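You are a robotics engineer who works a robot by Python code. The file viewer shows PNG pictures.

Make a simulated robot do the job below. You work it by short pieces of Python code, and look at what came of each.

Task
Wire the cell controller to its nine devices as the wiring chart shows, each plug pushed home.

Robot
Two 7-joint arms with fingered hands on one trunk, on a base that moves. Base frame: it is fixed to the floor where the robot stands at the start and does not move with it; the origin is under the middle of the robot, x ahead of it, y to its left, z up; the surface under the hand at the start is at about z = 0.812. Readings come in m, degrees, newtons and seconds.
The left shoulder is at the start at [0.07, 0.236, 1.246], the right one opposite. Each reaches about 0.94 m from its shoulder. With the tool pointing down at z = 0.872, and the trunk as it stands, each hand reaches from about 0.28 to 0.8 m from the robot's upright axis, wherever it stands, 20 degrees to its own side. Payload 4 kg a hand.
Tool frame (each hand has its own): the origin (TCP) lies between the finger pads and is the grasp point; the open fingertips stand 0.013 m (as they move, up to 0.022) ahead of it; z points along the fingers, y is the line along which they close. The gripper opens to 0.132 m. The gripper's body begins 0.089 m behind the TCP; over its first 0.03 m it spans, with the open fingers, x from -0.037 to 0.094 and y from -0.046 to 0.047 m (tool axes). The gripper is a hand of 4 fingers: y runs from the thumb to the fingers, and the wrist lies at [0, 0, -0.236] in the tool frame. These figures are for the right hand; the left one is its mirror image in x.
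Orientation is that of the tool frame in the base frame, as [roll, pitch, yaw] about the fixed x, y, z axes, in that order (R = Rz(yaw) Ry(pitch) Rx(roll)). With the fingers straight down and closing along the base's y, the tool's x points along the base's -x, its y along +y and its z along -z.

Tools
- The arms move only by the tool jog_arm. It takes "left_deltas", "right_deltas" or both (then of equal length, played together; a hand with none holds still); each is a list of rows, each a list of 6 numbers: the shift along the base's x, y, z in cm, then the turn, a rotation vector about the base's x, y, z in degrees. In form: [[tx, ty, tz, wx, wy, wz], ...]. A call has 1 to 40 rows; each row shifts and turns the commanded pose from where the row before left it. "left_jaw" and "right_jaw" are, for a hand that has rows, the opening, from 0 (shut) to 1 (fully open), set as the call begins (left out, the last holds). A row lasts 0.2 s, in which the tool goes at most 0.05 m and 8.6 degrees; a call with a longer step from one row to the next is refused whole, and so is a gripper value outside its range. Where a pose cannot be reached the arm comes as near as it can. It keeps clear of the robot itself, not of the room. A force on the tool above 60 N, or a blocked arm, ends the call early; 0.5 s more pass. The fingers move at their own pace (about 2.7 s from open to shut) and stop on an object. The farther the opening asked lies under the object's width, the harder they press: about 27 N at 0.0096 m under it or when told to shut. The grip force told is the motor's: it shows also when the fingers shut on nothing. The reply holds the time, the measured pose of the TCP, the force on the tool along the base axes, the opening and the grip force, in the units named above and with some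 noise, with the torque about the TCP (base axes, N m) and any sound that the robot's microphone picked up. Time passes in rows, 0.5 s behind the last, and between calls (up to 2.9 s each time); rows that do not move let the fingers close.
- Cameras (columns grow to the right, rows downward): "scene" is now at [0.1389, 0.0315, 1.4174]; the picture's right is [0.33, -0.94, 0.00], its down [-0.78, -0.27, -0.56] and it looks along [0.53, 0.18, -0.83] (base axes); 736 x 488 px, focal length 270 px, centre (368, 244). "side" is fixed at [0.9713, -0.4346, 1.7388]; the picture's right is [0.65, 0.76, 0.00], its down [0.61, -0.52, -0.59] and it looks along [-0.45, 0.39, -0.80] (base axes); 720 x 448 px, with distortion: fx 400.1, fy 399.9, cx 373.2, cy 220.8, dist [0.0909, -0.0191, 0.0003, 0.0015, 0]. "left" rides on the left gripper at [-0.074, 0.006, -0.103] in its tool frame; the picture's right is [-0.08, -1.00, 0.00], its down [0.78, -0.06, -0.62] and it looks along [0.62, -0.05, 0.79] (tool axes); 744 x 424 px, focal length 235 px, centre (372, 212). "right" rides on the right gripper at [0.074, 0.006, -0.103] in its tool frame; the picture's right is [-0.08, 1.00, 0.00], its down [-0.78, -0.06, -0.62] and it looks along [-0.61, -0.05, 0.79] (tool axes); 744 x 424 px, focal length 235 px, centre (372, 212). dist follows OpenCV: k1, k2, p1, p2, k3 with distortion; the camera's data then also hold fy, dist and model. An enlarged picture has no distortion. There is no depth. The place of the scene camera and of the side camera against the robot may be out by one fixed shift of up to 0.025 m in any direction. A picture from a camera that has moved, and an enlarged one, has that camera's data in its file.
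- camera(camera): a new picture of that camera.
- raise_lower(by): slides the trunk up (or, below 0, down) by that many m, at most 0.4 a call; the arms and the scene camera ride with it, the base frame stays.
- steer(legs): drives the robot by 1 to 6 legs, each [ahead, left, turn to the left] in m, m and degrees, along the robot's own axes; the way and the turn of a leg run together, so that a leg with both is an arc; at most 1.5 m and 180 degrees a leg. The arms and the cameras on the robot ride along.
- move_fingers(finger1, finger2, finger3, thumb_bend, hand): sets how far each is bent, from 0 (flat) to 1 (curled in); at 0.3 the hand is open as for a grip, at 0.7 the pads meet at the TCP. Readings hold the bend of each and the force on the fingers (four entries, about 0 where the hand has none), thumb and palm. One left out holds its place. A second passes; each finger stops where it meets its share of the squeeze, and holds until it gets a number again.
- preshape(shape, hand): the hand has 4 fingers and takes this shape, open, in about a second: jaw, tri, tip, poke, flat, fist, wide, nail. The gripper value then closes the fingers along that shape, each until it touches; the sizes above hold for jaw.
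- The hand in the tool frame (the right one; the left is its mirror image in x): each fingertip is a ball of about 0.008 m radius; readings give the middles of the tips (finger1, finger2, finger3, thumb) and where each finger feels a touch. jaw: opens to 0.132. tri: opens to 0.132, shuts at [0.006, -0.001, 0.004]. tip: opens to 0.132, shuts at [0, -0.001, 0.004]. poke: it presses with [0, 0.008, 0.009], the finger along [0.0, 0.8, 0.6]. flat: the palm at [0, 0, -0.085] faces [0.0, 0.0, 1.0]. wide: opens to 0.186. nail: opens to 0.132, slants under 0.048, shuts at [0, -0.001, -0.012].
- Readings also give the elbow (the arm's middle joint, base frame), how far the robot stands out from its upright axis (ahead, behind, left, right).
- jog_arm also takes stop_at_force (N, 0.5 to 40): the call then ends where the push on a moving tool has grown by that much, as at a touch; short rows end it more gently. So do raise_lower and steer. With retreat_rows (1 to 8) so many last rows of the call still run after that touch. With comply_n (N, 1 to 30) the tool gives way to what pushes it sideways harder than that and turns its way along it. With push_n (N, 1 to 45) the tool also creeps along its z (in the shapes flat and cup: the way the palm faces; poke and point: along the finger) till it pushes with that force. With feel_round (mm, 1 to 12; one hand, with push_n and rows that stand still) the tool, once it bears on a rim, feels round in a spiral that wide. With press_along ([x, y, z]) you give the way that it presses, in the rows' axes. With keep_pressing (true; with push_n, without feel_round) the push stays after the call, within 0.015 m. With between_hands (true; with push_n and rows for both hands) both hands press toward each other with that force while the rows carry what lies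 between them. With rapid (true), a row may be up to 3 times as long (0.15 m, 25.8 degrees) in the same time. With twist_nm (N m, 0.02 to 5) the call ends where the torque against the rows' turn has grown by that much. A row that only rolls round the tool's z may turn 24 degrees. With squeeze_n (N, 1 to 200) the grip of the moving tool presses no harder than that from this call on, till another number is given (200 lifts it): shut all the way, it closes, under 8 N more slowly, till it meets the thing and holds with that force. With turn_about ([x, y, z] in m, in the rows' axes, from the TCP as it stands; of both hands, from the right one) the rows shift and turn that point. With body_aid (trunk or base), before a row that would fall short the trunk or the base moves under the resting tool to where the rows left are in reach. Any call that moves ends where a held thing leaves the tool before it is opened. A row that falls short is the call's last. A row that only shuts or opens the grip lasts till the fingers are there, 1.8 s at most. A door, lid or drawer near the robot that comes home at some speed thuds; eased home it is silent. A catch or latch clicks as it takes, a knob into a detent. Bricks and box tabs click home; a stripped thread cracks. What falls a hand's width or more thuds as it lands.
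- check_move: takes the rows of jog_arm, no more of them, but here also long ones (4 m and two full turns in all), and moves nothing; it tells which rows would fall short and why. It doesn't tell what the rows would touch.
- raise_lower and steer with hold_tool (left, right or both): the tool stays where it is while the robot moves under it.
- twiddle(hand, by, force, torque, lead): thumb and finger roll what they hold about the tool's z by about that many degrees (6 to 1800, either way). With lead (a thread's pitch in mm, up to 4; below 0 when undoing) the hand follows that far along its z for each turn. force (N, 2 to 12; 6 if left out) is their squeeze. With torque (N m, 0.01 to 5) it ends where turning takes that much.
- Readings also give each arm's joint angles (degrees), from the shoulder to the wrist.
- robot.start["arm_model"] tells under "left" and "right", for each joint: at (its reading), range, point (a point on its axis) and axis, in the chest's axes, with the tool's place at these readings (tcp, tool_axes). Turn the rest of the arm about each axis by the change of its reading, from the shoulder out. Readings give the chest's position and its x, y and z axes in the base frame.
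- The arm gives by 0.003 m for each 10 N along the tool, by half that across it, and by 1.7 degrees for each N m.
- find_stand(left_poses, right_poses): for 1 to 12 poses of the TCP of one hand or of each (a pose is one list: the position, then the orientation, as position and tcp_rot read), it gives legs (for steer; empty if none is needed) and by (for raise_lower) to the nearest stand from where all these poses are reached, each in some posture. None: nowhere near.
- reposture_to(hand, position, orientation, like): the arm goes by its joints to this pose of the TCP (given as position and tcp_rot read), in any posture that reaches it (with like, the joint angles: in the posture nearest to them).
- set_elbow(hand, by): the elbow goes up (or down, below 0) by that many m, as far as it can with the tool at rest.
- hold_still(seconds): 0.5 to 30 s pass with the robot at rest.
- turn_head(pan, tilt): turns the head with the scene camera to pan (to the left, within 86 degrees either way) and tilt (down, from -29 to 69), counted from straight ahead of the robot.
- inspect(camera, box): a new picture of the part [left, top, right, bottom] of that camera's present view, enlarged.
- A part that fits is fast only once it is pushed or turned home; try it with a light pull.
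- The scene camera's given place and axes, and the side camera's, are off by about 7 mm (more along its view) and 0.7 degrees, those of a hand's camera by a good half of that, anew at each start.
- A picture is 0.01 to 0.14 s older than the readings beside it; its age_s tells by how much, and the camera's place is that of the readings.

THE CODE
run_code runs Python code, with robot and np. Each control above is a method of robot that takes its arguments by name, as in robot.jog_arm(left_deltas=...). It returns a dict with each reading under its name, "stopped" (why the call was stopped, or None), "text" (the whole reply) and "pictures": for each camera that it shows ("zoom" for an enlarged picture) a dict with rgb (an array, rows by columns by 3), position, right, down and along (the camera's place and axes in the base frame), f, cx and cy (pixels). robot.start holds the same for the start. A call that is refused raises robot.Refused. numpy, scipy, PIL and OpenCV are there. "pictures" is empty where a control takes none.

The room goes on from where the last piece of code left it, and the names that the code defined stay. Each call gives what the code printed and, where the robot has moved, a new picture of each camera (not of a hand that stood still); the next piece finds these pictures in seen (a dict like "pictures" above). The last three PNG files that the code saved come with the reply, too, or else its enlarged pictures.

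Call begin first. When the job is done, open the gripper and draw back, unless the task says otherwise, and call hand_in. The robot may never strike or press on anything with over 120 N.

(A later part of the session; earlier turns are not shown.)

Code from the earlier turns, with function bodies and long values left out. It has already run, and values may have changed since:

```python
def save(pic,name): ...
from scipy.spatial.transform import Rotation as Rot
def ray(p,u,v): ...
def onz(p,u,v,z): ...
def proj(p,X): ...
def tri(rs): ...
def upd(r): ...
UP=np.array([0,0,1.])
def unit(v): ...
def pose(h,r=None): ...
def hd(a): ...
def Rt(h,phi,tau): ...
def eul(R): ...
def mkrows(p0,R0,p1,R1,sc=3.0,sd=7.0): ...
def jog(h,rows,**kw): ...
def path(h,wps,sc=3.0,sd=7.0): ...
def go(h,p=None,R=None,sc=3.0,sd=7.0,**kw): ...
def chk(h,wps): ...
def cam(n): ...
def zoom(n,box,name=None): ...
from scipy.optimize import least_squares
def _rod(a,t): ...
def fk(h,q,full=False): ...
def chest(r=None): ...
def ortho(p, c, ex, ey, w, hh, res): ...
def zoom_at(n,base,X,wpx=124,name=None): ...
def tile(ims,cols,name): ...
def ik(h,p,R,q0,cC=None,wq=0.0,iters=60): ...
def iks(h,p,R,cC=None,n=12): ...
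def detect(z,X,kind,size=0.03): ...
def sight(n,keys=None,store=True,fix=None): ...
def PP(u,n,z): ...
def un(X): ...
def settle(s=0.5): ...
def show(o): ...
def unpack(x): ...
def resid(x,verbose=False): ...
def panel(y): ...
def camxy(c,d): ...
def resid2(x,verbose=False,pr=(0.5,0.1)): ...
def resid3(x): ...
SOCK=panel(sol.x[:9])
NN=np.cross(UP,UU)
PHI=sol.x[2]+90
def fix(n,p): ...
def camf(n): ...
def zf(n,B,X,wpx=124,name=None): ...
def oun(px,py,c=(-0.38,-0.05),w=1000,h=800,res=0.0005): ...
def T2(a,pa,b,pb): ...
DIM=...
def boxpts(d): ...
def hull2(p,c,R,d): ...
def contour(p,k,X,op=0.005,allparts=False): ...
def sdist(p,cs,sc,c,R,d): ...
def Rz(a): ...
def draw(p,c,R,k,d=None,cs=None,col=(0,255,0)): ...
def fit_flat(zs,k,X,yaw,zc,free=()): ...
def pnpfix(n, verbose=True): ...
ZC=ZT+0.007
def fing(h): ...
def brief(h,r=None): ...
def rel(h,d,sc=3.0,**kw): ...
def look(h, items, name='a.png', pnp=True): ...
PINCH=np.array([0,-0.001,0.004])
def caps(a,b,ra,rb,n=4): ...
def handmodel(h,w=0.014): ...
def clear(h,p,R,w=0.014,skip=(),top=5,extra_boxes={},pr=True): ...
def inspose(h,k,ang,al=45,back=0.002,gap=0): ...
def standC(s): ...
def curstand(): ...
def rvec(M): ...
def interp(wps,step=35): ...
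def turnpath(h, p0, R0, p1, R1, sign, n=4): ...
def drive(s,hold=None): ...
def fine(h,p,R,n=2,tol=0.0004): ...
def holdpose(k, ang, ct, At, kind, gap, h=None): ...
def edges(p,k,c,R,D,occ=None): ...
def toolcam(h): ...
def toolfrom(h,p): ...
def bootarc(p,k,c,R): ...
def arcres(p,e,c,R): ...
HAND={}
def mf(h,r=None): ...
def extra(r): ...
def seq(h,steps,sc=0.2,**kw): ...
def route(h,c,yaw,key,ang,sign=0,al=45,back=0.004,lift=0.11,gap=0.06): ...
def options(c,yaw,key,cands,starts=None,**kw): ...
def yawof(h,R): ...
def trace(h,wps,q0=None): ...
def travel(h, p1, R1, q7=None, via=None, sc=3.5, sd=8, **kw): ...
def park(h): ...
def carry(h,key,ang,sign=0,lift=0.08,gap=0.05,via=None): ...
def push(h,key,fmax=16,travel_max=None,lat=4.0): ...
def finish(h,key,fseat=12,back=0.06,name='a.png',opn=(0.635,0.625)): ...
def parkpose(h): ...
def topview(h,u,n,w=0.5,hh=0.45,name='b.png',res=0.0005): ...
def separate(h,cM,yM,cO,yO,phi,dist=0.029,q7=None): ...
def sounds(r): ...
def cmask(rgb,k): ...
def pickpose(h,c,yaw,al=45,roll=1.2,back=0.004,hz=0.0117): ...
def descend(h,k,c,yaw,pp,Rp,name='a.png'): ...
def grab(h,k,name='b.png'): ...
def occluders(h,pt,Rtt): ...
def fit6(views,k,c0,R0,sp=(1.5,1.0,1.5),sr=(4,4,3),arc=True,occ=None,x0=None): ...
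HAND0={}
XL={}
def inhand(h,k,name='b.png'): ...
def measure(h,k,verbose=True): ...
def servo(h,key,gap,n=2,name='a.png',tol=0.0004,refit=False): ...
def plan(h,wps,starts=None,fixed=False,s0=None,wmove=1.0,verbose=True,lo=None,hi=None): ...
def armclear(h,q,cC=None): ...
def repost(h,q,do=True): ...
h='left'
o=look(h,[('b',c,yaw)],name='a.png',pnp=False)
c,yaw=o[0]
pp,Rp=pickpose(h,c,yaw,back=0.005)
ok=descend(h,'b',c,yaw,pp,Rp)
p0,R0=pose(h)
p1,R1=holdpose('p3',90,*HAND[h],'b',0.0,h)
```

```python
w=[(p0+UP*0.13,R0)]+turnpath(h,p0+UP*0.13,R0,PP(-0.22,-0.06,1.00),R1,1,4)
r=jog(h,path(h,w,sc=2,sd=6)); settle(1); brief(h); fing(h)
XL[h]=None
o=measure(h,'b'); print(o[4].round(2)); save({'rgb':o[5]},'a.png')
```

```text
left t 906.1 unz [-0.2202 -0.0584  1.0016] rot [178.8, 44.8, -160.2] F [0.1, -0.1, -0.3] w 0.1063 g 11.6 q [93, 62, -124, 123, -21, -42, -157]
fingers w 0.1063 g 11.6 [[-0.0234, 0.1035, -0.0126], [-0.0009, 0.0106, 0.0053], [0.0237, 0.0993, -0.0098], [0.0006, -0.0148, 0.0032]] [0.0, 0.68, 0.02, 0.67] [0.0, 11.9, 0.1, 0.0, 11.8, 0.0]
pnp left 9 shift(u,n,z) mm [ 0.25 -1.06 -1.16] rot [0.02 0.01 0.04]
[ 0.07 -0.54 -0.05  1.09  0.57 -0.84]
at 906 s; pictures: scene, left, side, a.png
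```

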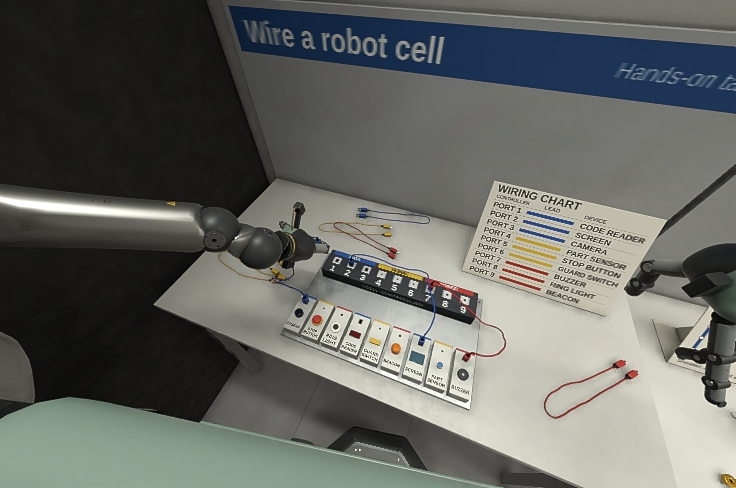

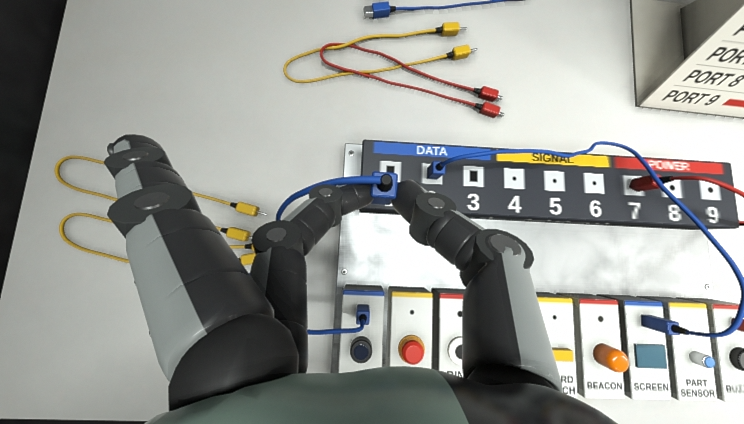

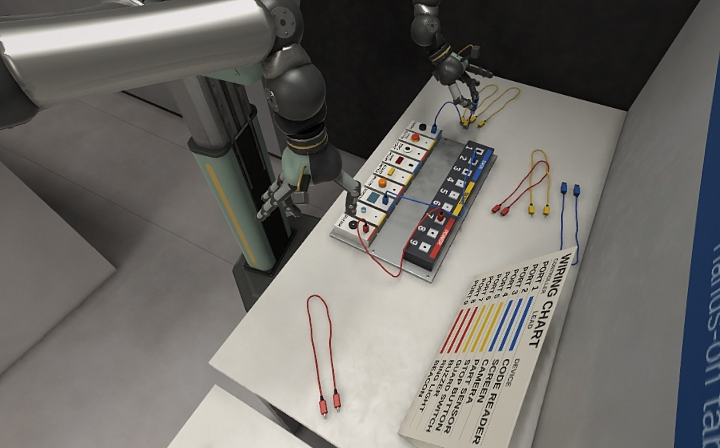

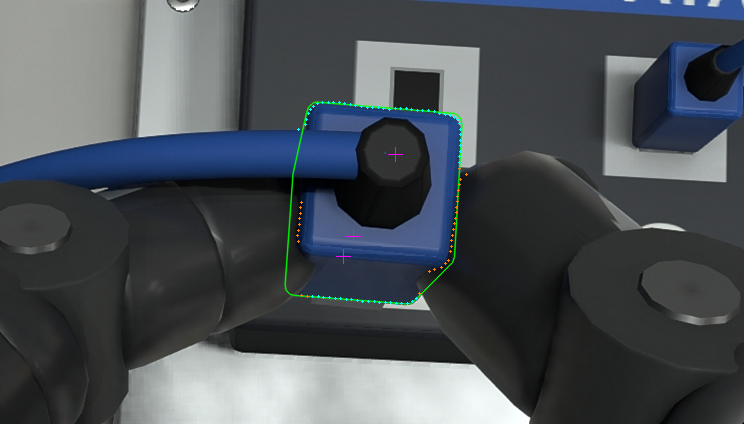

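```python
p1,R1=holdpose('p3',90,*HAND[h],'b',0.0,h)
r=jog(h,path(h,[(p1+UP*0.09-NN*0.07,R1),(p1+UP*0.045-NN*0.07,R1)],sc=1.2,sd=4),stop_at_force=5); settle(1); brief(h)
XL[h]=None
o=measure(h,'b'); print(o[4].round(2)); save({'rgb':o[5]},'a.png')
print('pinch in plug axes',(HAND[h][1].T@(PINCH-HAND[h][0])*1000).round(1), 'plug axes in tool',HAND[h][1].T.round(3))
B=camf('side'); zf('side',B,pose(h)[0],110,'b.png')
```

```text
left t 914.2 unz [-0.1014 -0.0764  0.9247] rot [179.9, 44.3, -159.0] F [-0.2, 0.0, -0.7] w 0.1064 g 12.0 q [82, 41, -126, 119, -14, -59, -147]
pnp left 9 shift(u,n,z) mm [-0.62 -0.53  1.1 ] rot [-0.02 -0.01  0.02]
[ 0.   -0.41  0.    1.23  0.33 -1.27]
pinch in plug axes [-5.4  0.3  3.9] plug axes in tool [[ 0.701  0.009  0.713]
 [ 0.014 -1.    -0.001]
 [ 0.713  0.011 -0.701]]
at 914 s; pictures: scene, left, side, a.png, b.png
```

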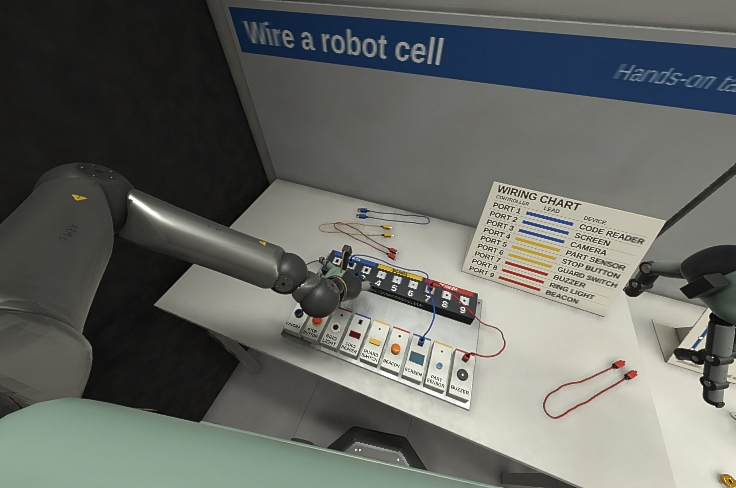

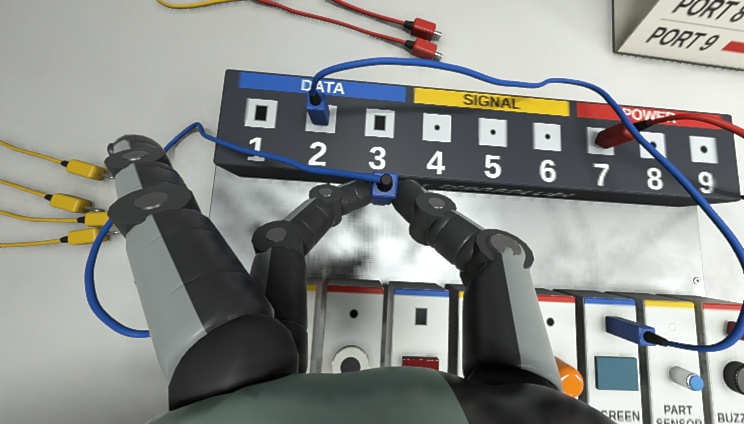

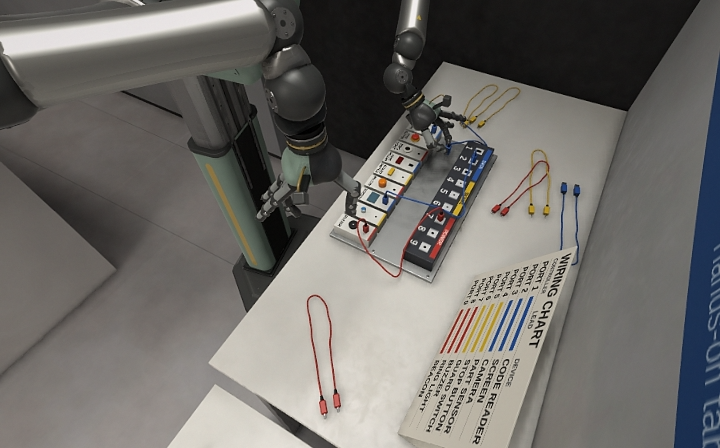

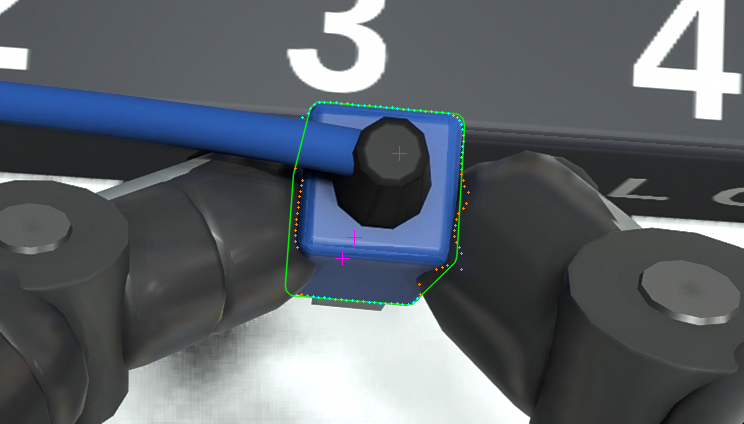

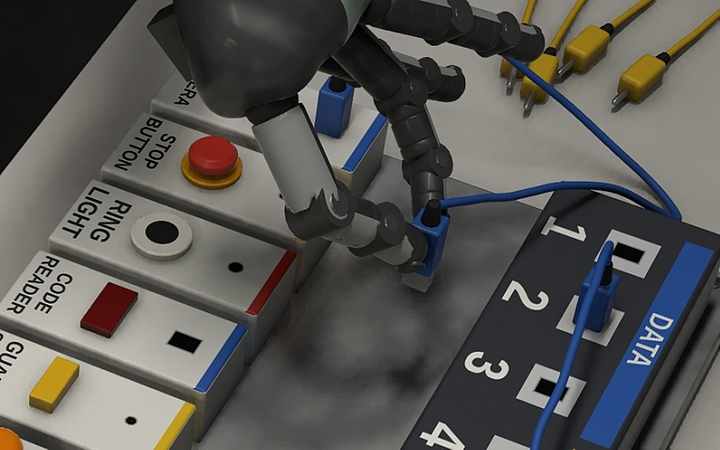

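```python
print(DIM)
B=camf(h); pt,Rtt=toolfrom(h,B); ct,At=HAND[h]; cw=pt+Rtt@ct; Rw=Rtt@At; z=zf(h,B,pt+Rtt@HAND0[h][0],124)
for x in (0.022,0.024,0.026):
  for y in(-0.004,0,0.004): print(x,y,proj(z,cw+Rw@[x,y,0.0055]).round(1))
save(z,'a.png')
```

```text
{'y': {'L': 0.026, 'W': 0.014, 'H': 0.014, 'r': 0.003, 'pin': 0.014}, 'r': {'L': 0.026, 'W': 0.014, 'H': 0.014, 'r': 0.003, 'pin': 0.01}, 'b': {'L': 0.026, 'W': 0.0139, 'H': 0.0139, 'r': 0.001, 'pin': 0.013}}
0.022 -0.004 [307.2 297.5]
0.022 0 [342.8 300.3]
0.022 0.004 [378.3 303.2]
0.024 -0.004 [306. 300.]
0.024 0 [341.2 302.8]
0.024 0.004 [376.2 305.6]
0.026 -0.004 [304.9 302.5]
0.026 0 [339.6 305.3]
0.026 0.004 [374.2 308. ]
at 914 s; pictures: a.png
```

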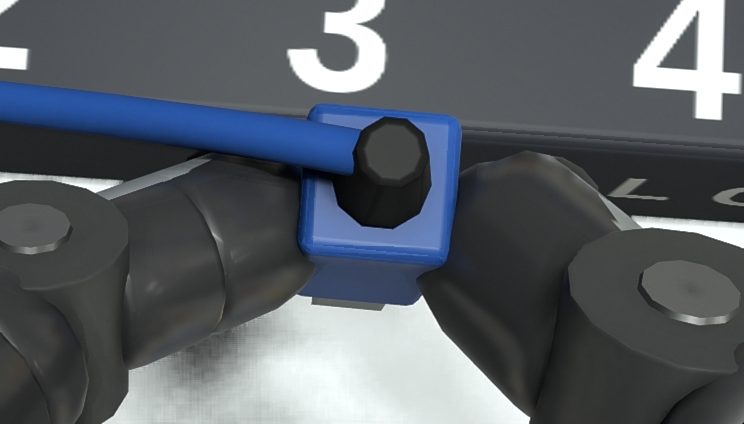

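```python
def manfit(h,z,pts,k='b'):
    pt,Rtt=toolfrom(h,z) if False else TOOL
    ct,At=HAND[h]; c0=pt+Rtt@ct; R0=Rtt@At
    mk=lambda x:(c0+R0@x[:3]/1000,R0@Rot.from_rotvec(np.radians(x[3:])).as_matrix())
    def f(x):
        c,R=mk(x); return np.r_[np.concatenate([(proj(z,c+R@np.array(X)/1000)-np.array(uv))/np.array(sg) for X,uv,sg in pts]),x[:3]/[0.3,1,1],x[3:]/3]
    s=least_squares(f,np.zeros(6)); c,R=mk(s.x); print('man',s.x.round(2),s.fun[:-6].round(1)); HAND[h]=(Rtt.T@(c-pt),Rtt.T@R); return draw(z,c,R,k)
TOOL=(pt,Rtt); a=6.6
pts=[((-23,0,0),(391,151),(2,5)),((-13,-a,-a),(311,106),(3,3)),((-13,a,-a),(460,116),(3,3)),((-13,a,a),(445,263),(3,3)),((-13,-a,a),(299,250),(3,3)),((13,0,6.9),(358,300),(3,2)),((24,0,5.5),(347,307),(1.5,6))]
save({'rgb':manfit(h,z,pts)},'b.png'); print(HAND[h][1].T.round(3))
p1,R1=holdpose('p3',90,*HAND[h],'b',0.0,h); clear(h,p1,R1,0.014,skip=('p3',))
r=jog(h,path(h,[(p1+UP*0.024-NN*0.05,R1)],sc=1.0,sd=4),stop_at_force=4)
r=jog(h,path(h,[(p1+UP*0.024,R1)],sc=0.6,sd=4),stop_at_force=4)
e=servo(h,'p3',0.005,n=3); brief(h)
B=camf('side'); zf('side',B,SOCK['p3']+UP*0.02,80,'c.png')
```

```text
man [0.06 0.02 0.01 0.52 0.34 1.85] [-0.3  0.8 -0.1 -1.1 -0.1 -0.   1.4  0.  -0.1  0.1 -1.5  0.6  0.5 -0.8]
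[[ 0.697 -0.023  0.717]
 [-0.002 -1.    -0.031]
 [ 0.717  0.02  -0.696]]
clear: plug_p2/fing 2.2, plug_p2/ftip 3.2, tail_p2/fing 7.2, ctrl/outer 7.6, tail_p2/ftip 8.2
pnp left 2 shift(u,n,z) mm [ 0.44 -0.45 -0.79] rot [0.01 0.02 0.03]
pts 2 fit [0. 0. 0. 0. 0. 0.] tip err mm [ 1.38 -0.36 10.26] tilt u,n [ 0.1 -0. ] twist -2.3
pts 2 fit [0. 0. 0. 0. 0. 0.] tip err mm [ 0.41 -0.17  5.22] tilt u,n [0.3 0.3] twist -0.2
pts 2 fit [0. 0. 0. 0. 0. 0.] tip err mm [-0.26 -0.09  4.89] tilt u,n [-0.3 -0.1] twist 0.3
left t 921.1 unz [-0.1012 -0.0074  0.8965] rot [177.8, 44.2, -158.7] F [0.6, 0.0, 0.3] w 0.1064 g 11.8 q [79, 34, -121, 105, -20, -53, -144]
at 921 s; pictures: scene, left, side, b.png, a.png, c.png
```

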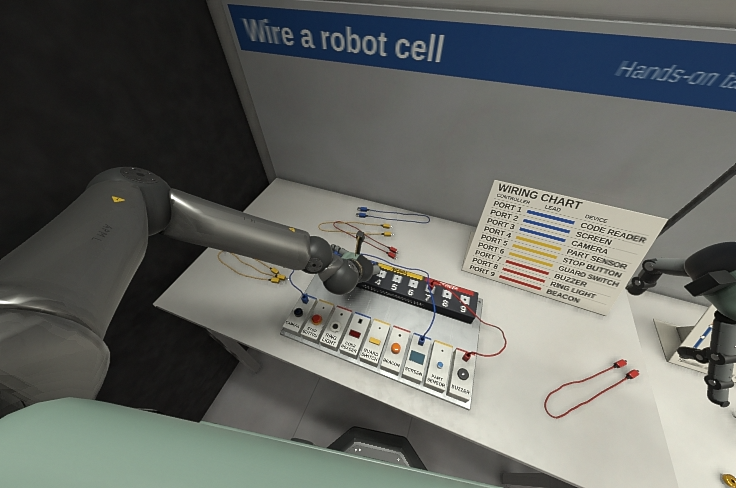

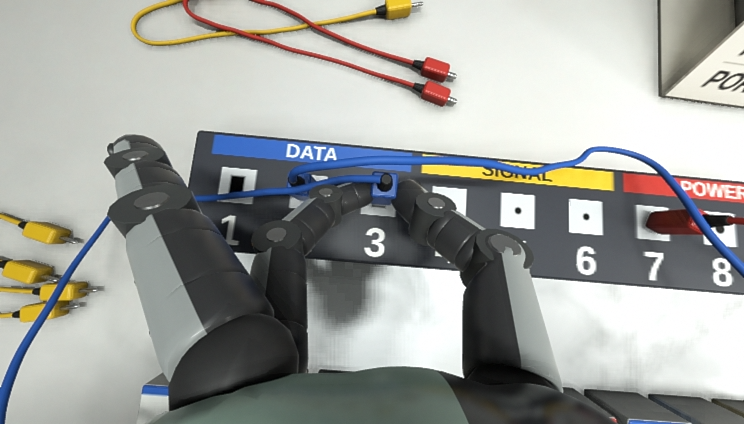

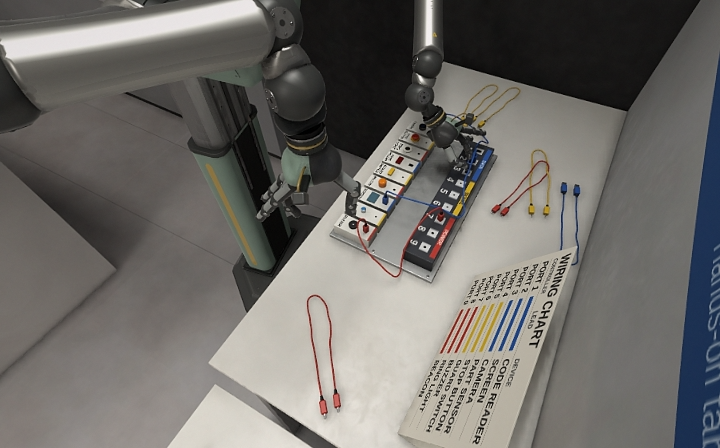

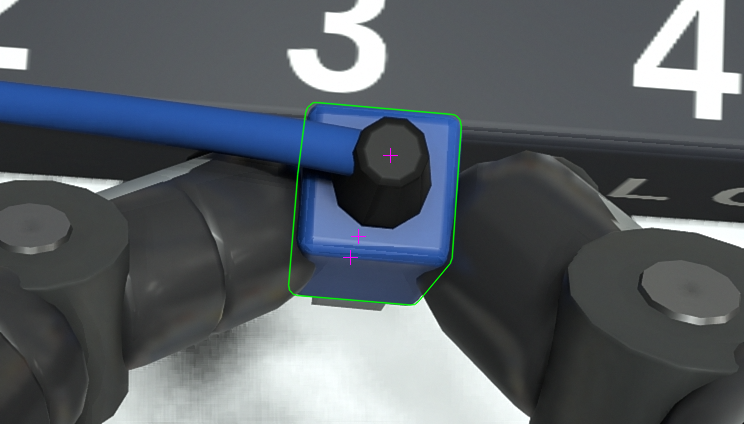

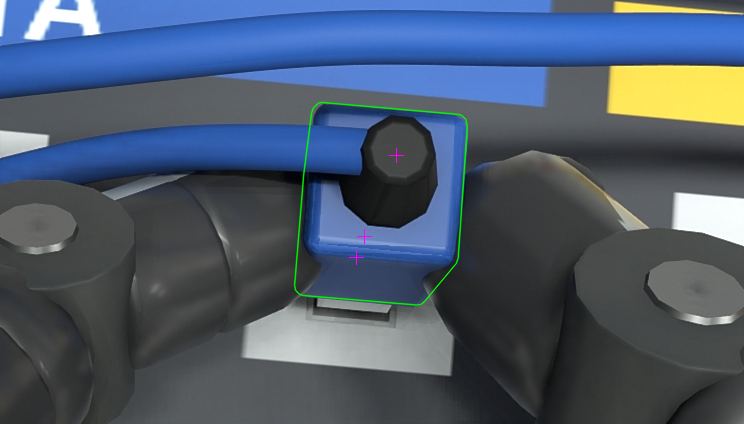

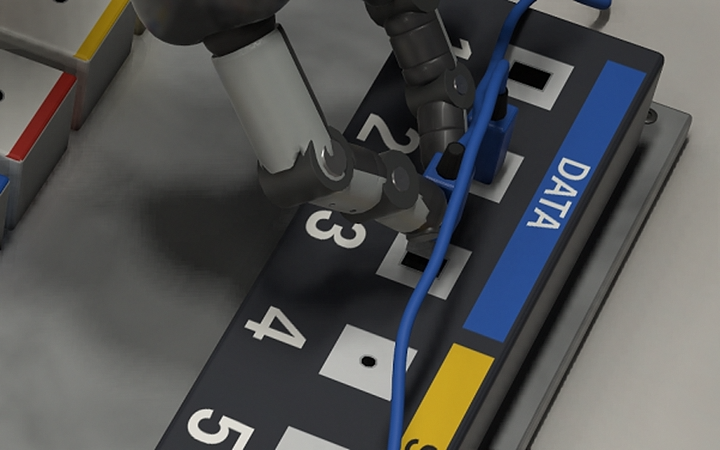

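```python
ok=push(h,'p3'); print(ok); brief(h)
if ok:
    finish(h,'p3',opn=(0.655,0.625))
```

```text
>> heard: snap
2.0/2.1:(-0.3,-0.1,0.2) 4.0/3.8:(0.2,-0.3,0.2) 6.0/5.6:(0.5,-0.2,0.4) 8.0/8.4:(0.2,0.2,2.0) 10.0/8.2:(0.9,-0.4,3.5) 11.4/10.6:(0.8,-0.5,3.2) 12.8/11.2:(0.5,-0.7,3.5) 14.2/12.2:(0.2,-1.1,5.2) 15.6/12.6:(0.5,-1.1,7.2) 17.0/12.9:(0.3,-1.1,7.8) 18.4/14.3:(-0.3,-1.4,9.7) 19.8/13.9:(0.7,-1.9,11.5) 21.2/18.3:(0.7,-1.5,8.8)
fingers w 0.1063 g 13.2 [[-0.0234, 0.1035, -0.0126], [-0.0009, 0.0106, 0.0053], [0.0233, 0.1025, -0.0113], [-0.0001, -0.0147, 0.0031]] [0.0, 0.68, 0.0, 0.67] [0.0, 13.2, 0.1, 0.0, 13.8, 0.0]
True
left t 936.5 unz [-0.101  -0.0067  0.8783] rot [177.9, 44.5, -158.6] F [-1.5, -0.6, 8.8] w 0.1063 g 13.2 q [78, 32, -123, 102, -16, -52, -145]
Fz 9.2 10.0 12.5 | 9.4 4.8 2.7 0.4 -0.5 -3.3 | -2.1
[0.1, 0.1, 0.1, 0.0, 0.0, 0.0]
left t 954.5 unz [-0.0994 -0.0566  0.9715] rot [177.8, 44.2, -158.7] F [-0.6, -0.4, -0.6] w 0.1147 g 0.0 q [82, 40, -112, 121, -43, -59, -129]
pnp left 8 shift(u,n,z) mm [ 0.53 -0.63 -0.5 ] rot [-0.01 -0.02 -0.07]
pnp scene 11 shift(u,n,z) mm [-2.78 -0.67 -0.18] rot [ 0.03 -0.    0.  ]
at 954 s; pictures: scene, left, side, a.png
```

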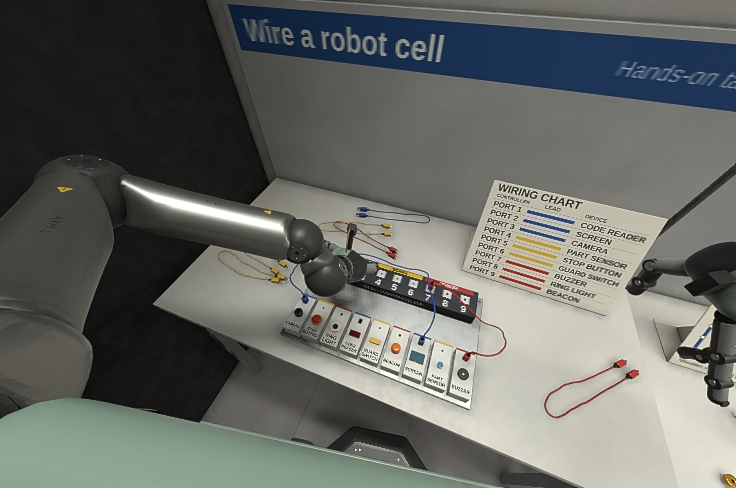

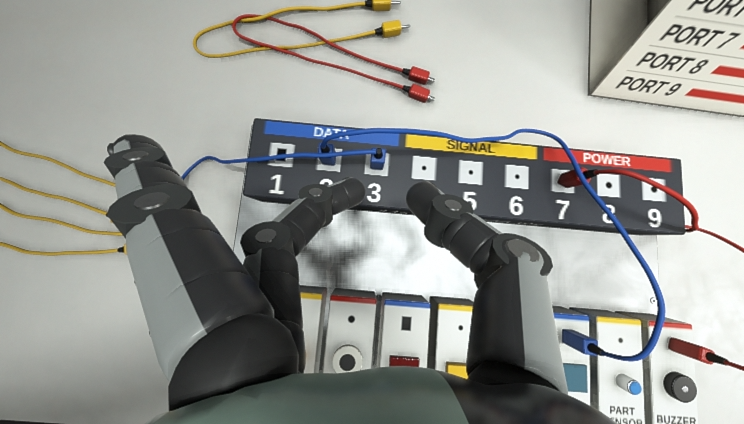

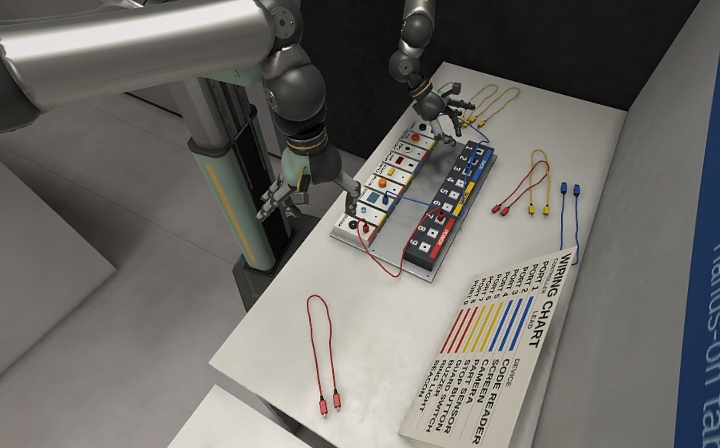

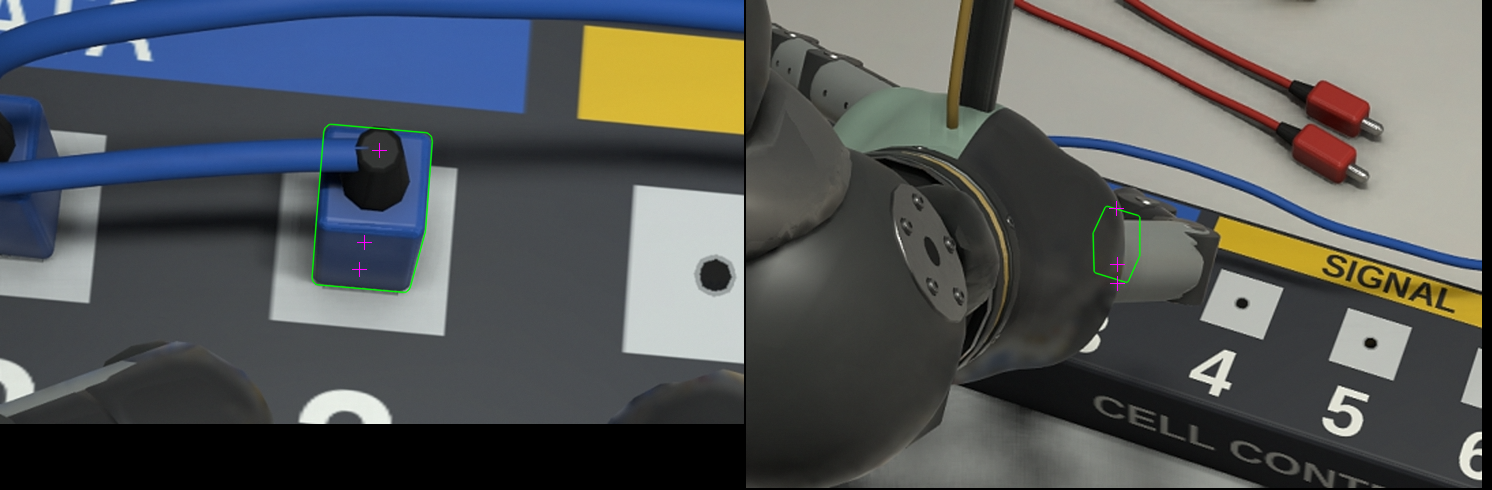

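```python
rel(h,UP*0.08); r=upd(robot.preshape(shape='tip',hand=h))
r=travel(h,PP(-0.16,0.12,1.0),Rt(h,PHI-90+100,35)); settle(); brief(h)
topview(h,-0.15,0.19,0.5,0.36,'b.png')
B=camf(h); zf(h,B,PP(-0.27,0.19,0.803),150,'a.png')
```

```text
left t 959.5 unz [-0.1593  0.1212  1.0002] rot [-180.0, 34.8, -148.8] F [-0.4, 0.7, -0.2] w 0.132 g 0.0 q [86, 28, -101, 80, -52, -28, -135]
at 960 s; pictures: scene, left, side, b.png, a.png
```

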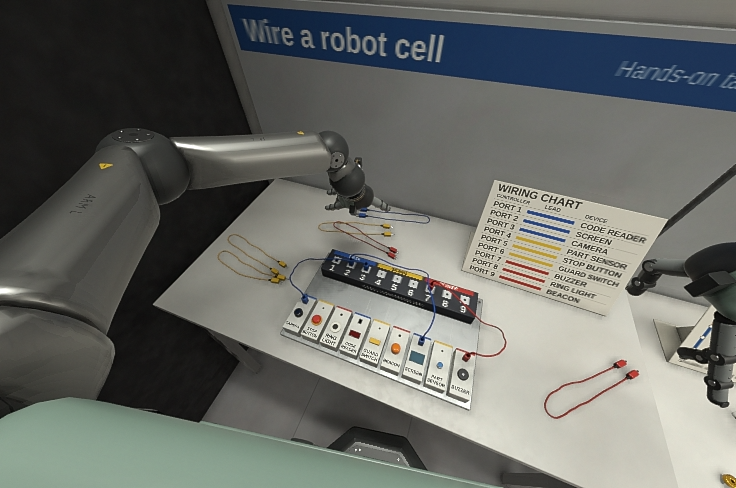

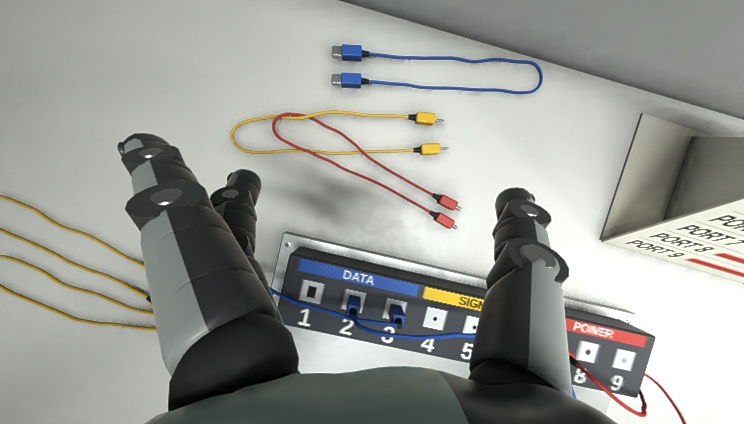

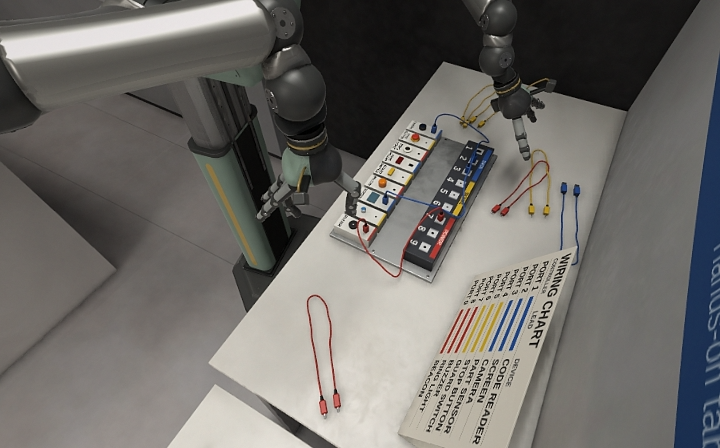

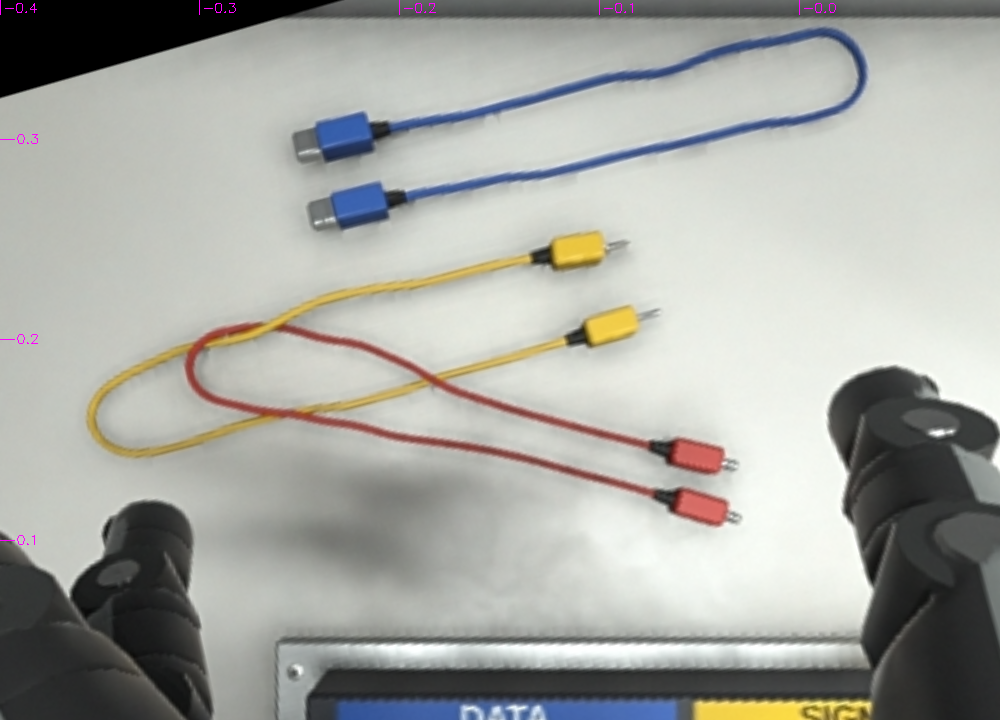

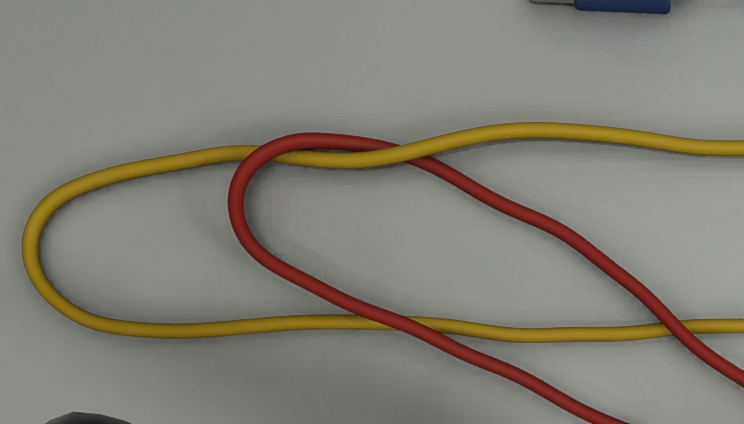

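```python
o=look(h,[('y',PP(-0.11,0.245,ZC),PHI-90+7),('y',PP(-0.094,0.207,ZC),PHI-90+15),('r',PP(-0.051,0.142,ZC),PHI-90-10),('r',PP(-0.05,0.117,ZC),PHI-90-13)])
YF=o[:2]; RF=o[2:]
def pbox(c,yaw,k='y',n=3):
    out={}
    for i,s in enumerate((-0.007,0,0.007)):
        x=un(c+hd(yaw)*s); out['pl%d_%d'%(int(abs(x[1])*1000),i)]=(x-[0.007,0.007,0.007],x+[0.007,0.007,0.007])
    return out
c,yaw=YF[0]; pp,Rp=pickpose(h,c,yaw,back=0.005)
eb={}; [eb.update(pbox(*x)) for x in (YF[1],RF[0],RF[1])]
clear(h,pp,Rp,0.024,extra_boxes=eb,skip=('table',),top=6)
res=plan(h,[(pp+UP*0.1,Rp),(pp,Rp),(pp+UP*0.2,Rp)],wmove=0.4)
```

```text
pnp left 4 shift(u,n,z) mm [ 0.56  0.13 -0.08] rot [-0.   -0.01 -0.03]
y [-0.1115  0.2434  0.8073] yaw -60.2 panel 8.5 err 0.08
y [-0.095   0.2059  0.8073] yaw -51.6 panel 17.0 err 0.12
r [-0.0531  0.1418  0.8073] yaw -81.4 panel 347.3 err 0.19
r [-0.0504  0.1165  0.8073] yaw -84.9 panel 343.7 err 0.24
clear: pl203_0/ftip 0.5, pl205_1/ftip 5.7, pl203_0/fing 6.3, pl207_2/ftip 10.5, pl205_1/fing 12.1, pl207_2/fing 18.2
left cost 0.1 stand [ 0.01 -0.48 -0.87  1.17] margin 33 q0 [95, 30, -109, 55, -45, 47, -37] qN [105, 30, -110, 55, -51, 52, -35]
left cost 0.1 stand [ 0.01 -0.48 -0.87  1.17] margin 33 q0 [95, 30, -109, 55, -45, 47, -37] qN [105, 30, -110, 55, -51, 52, -35]
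left cost 1.4 stand [ -0.25  -0.59 -27.06   1.17] margin 16 q0 [66, 2, 53, 41, -45, -92, -130] qN [76, 3, 56, 37, -57, -99, -115]
at 960 s; pictures: a.png
```

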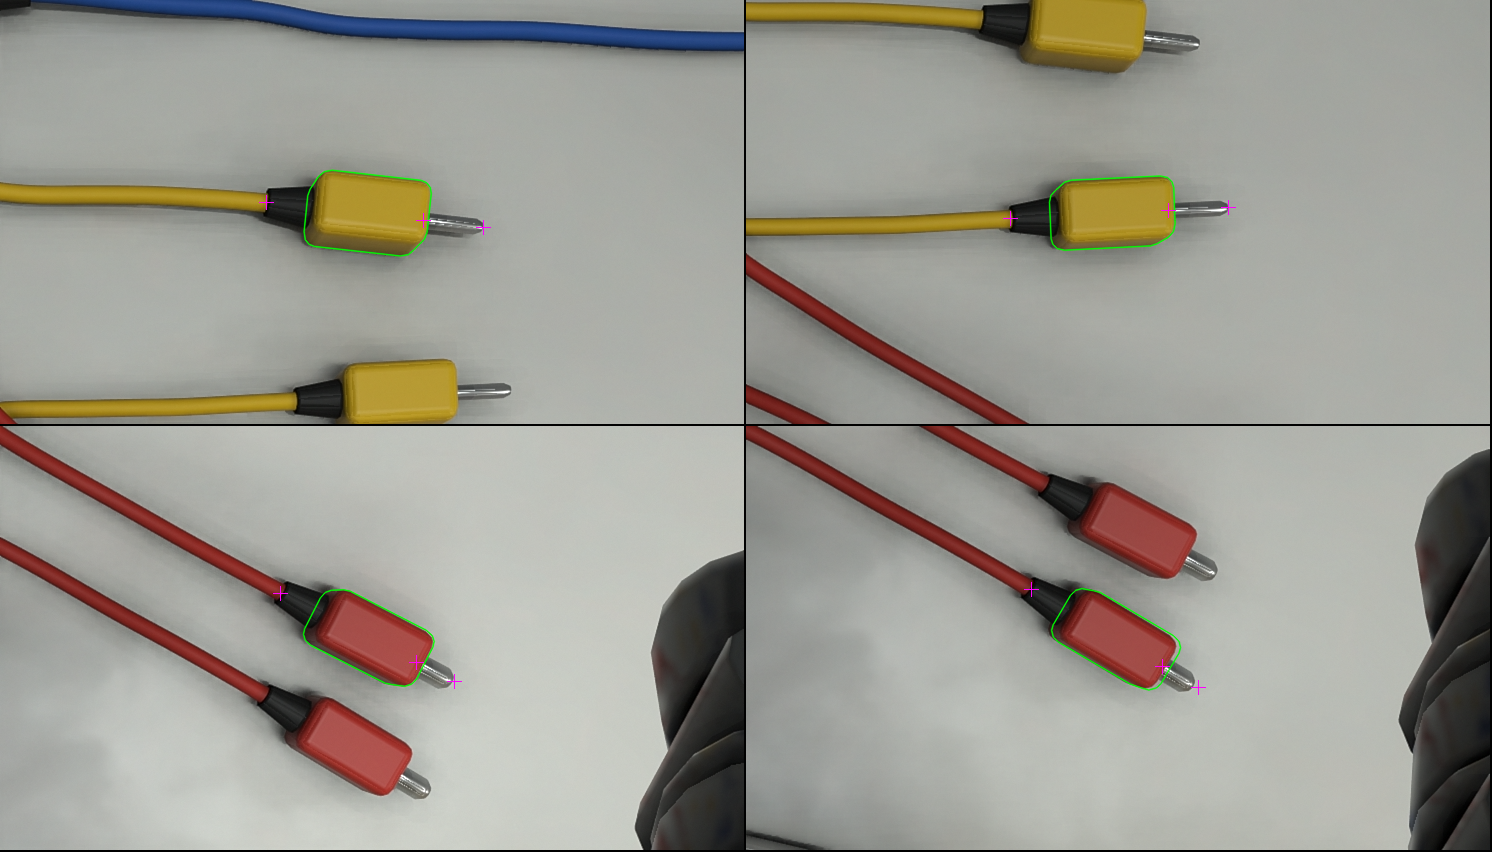

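```python
LO=[-0.25,-0.85,-45,1.27]
res=plan(h,[(pp+UP*0.1,Rp),(pp,Rp),(pp+UP*0.2,Rp)],wmove=0.4,lo=LO,starts=[[95,30,-109,55,-45,47,-37]])
s=res[0][1]
go(h,PP(-0.12,0.10,1.12),None)
drive(s,hold='left'); brief(h); brief('right')
r=travel(h,pp+UP*0.14,Rp,q7=res[0][2][0][6],jaw=0.17); settle(); brief(h)
```

```text
left cost 0.2 stand [ -0.04  -0.48 -13.19   1.27] margin 32 q0 [79, 47, -95, 65, -44, 33, -41] qN [89, 51, -94, 71, -52, 33, -37]
stand [ -0.0383  -0.4809 -13.024    1.2714]
left t 971.0 unz [-0.1223  0.0977  1.1216] rot [-179.8, 34.8, -148.5] F [0.7, -0.9, -0.4] w 0.132 g 0.0 q [129, 34, -113, 125, -84, -7, -70]
right t 971.0 unz [ 0.4085 -0.1999  1.0802] rot [-177.2, -3.2, -63.9] F [0.4, -0.3, -0.2] w 0.0774 g 0.1 q [162, 68, -147, 134, -84, 20, -52]
left t 975.7 unz [-0.1191  0.2409  0.9538] rot [178.6, -44.9, -59.1] F [0.0, -0.1, -0.3] w 0.0227 g 0.0 q [88, 50, -103, 71, -40, 34, -34]
at 976 s; pictures: scene, right, left, side
```

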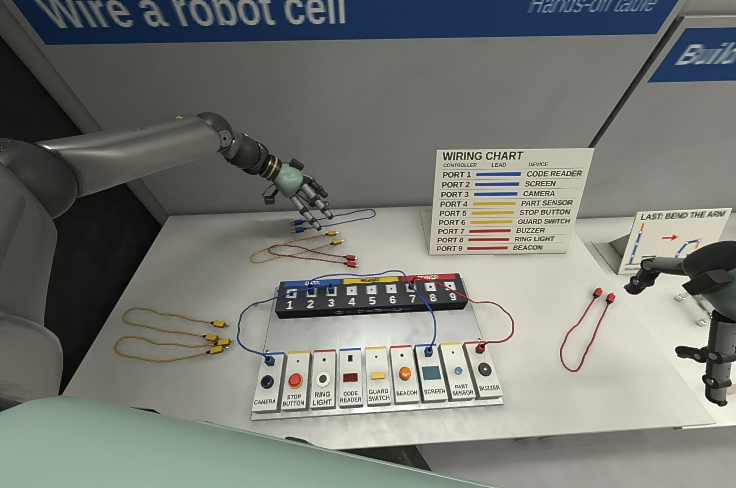

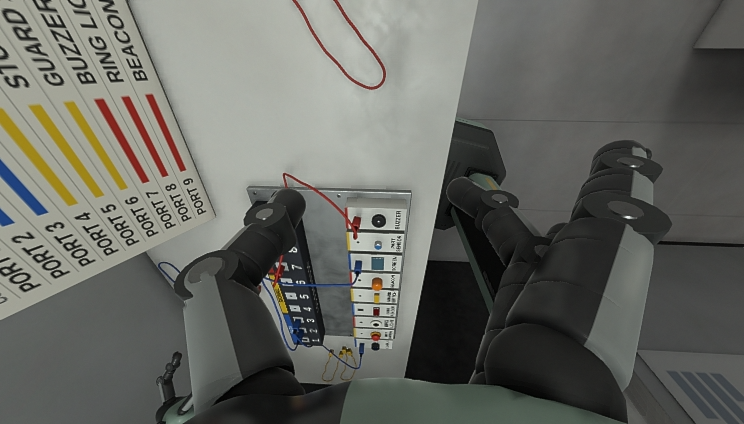

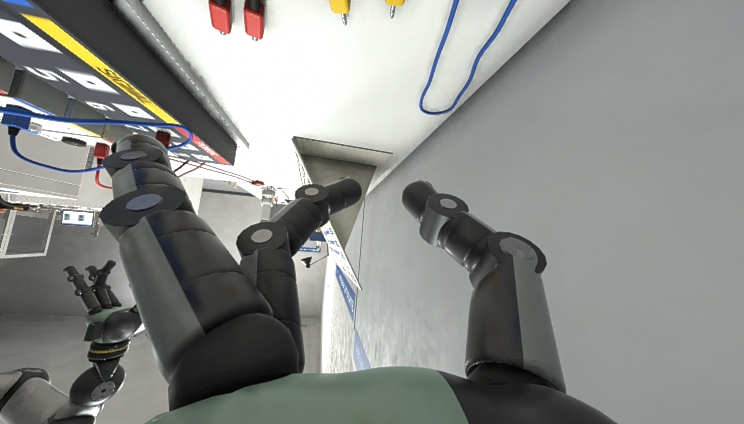

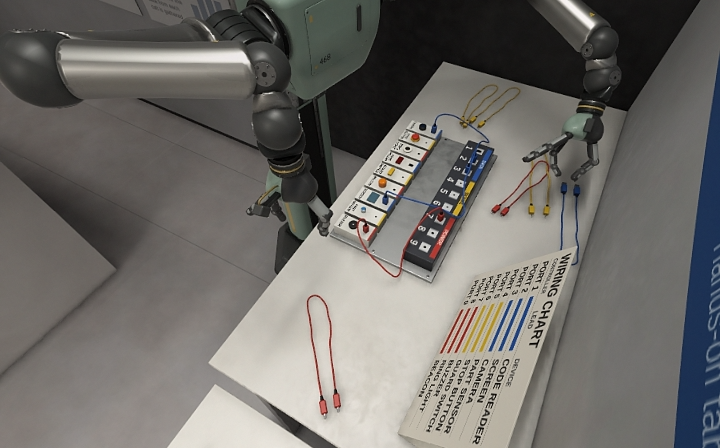

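```python
def pick(h,k,c,yaw,back=0.005,al=45,lat=0.0,dograb=True):
    pp,Rp=pickpose(h,c,yaw,back=back,al=al)
    r=go(h,pp+UP*0.055,Rp,sc=1.5,stop_at_force=5); settle()
    if r['stopped']: brief(h); return False
    (c2,y2),=look(h,[(k,c,yaw)],name='c.png',pnp=False)
    if np.linalg.norm(c2-c)>0.008 or abs(y2-yaw)>12: print('look disagrees'); return False
    pp,Rp=pickpose(h,c2,y2,back=back,al=al); go(h,pp+UP*0.045,Rp,sc=1)
    ok=descend(h,k,c2,y2,pp,Rp); print('ok',ok)
    if ok and dograb: grab(h,k)
    brief(h); return ok
ok=pick(h,'y',c,yaw)
```

```text
y [-0.1104  0.2429  0.8073] yaw -59.8 panel 8.8 err 0.13
seen off [ 0.1  0.4  0.3  0.2 -0.3 -0.1] lateral fix 1.4 height 21.0
   >> stopped in row 13 (left hand): the force on the tool changed by as much as was asked; the commanded pose now lies on the row's line, as far along as the tool got
touch dz mm 0.4
F [-0.5  0.9  2.1] [0.0, 0.1, 0.1, 0.1, 0.0, 0.0] None
ok True
tip w 0.0092 g 27.1 [[-0.0228, 0.0868, -0.0001], [-0.0002, 0.0122, 0.0053], [0.0226, 0.0769, 0.0041], [0.0003, -0.0127, 0.0026]] [0.16, 0.68, 0.27, 0.67] [0.0, 24.5, 0.1, 0.0, 24.6, 0.1]
tip w 0.0092 g 27.1 [[-0.0228, 0.0868, -0.0001], [-0.0002, 0.0122, 0.0053], [0.0226, 0.0769, 0.0041], [0.0003, -0.0127, 0.0026]] [0.16, 0.68, 0.27, 0.67] [0.0, 24.6, 0.0, 0.1, 24.6, 0.1]
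fingers w 0.0995 g 24.5 [[-0.0225, 0.0986, -0.0084], [-0.0002, 0.0122, 0.0053], [0.023, 0.1034, -0.0127], [0.0003, -0.0127, 0.0026]] [0.04, 0.68, 0.01, 0.67] [0.1, 24.6, 0.0, 0.0, 24.6, 0.1]
fit [-0.5 -1.7 -0.   1.6  0.   2.8] pinch in plug axes [-4.4  1.6  4.7]
left t 996.5 unz [-0.117   0.241   0.8442] rot [178.5, -45.3, -58.5] F [0.3, -0.9, -0.4] w 0.0995 g 24.5 q [76, 44, -103, 60, -32, 35, -38]
at 997 s; pictures: scene, left, side, c.png, a.png, b.png
```

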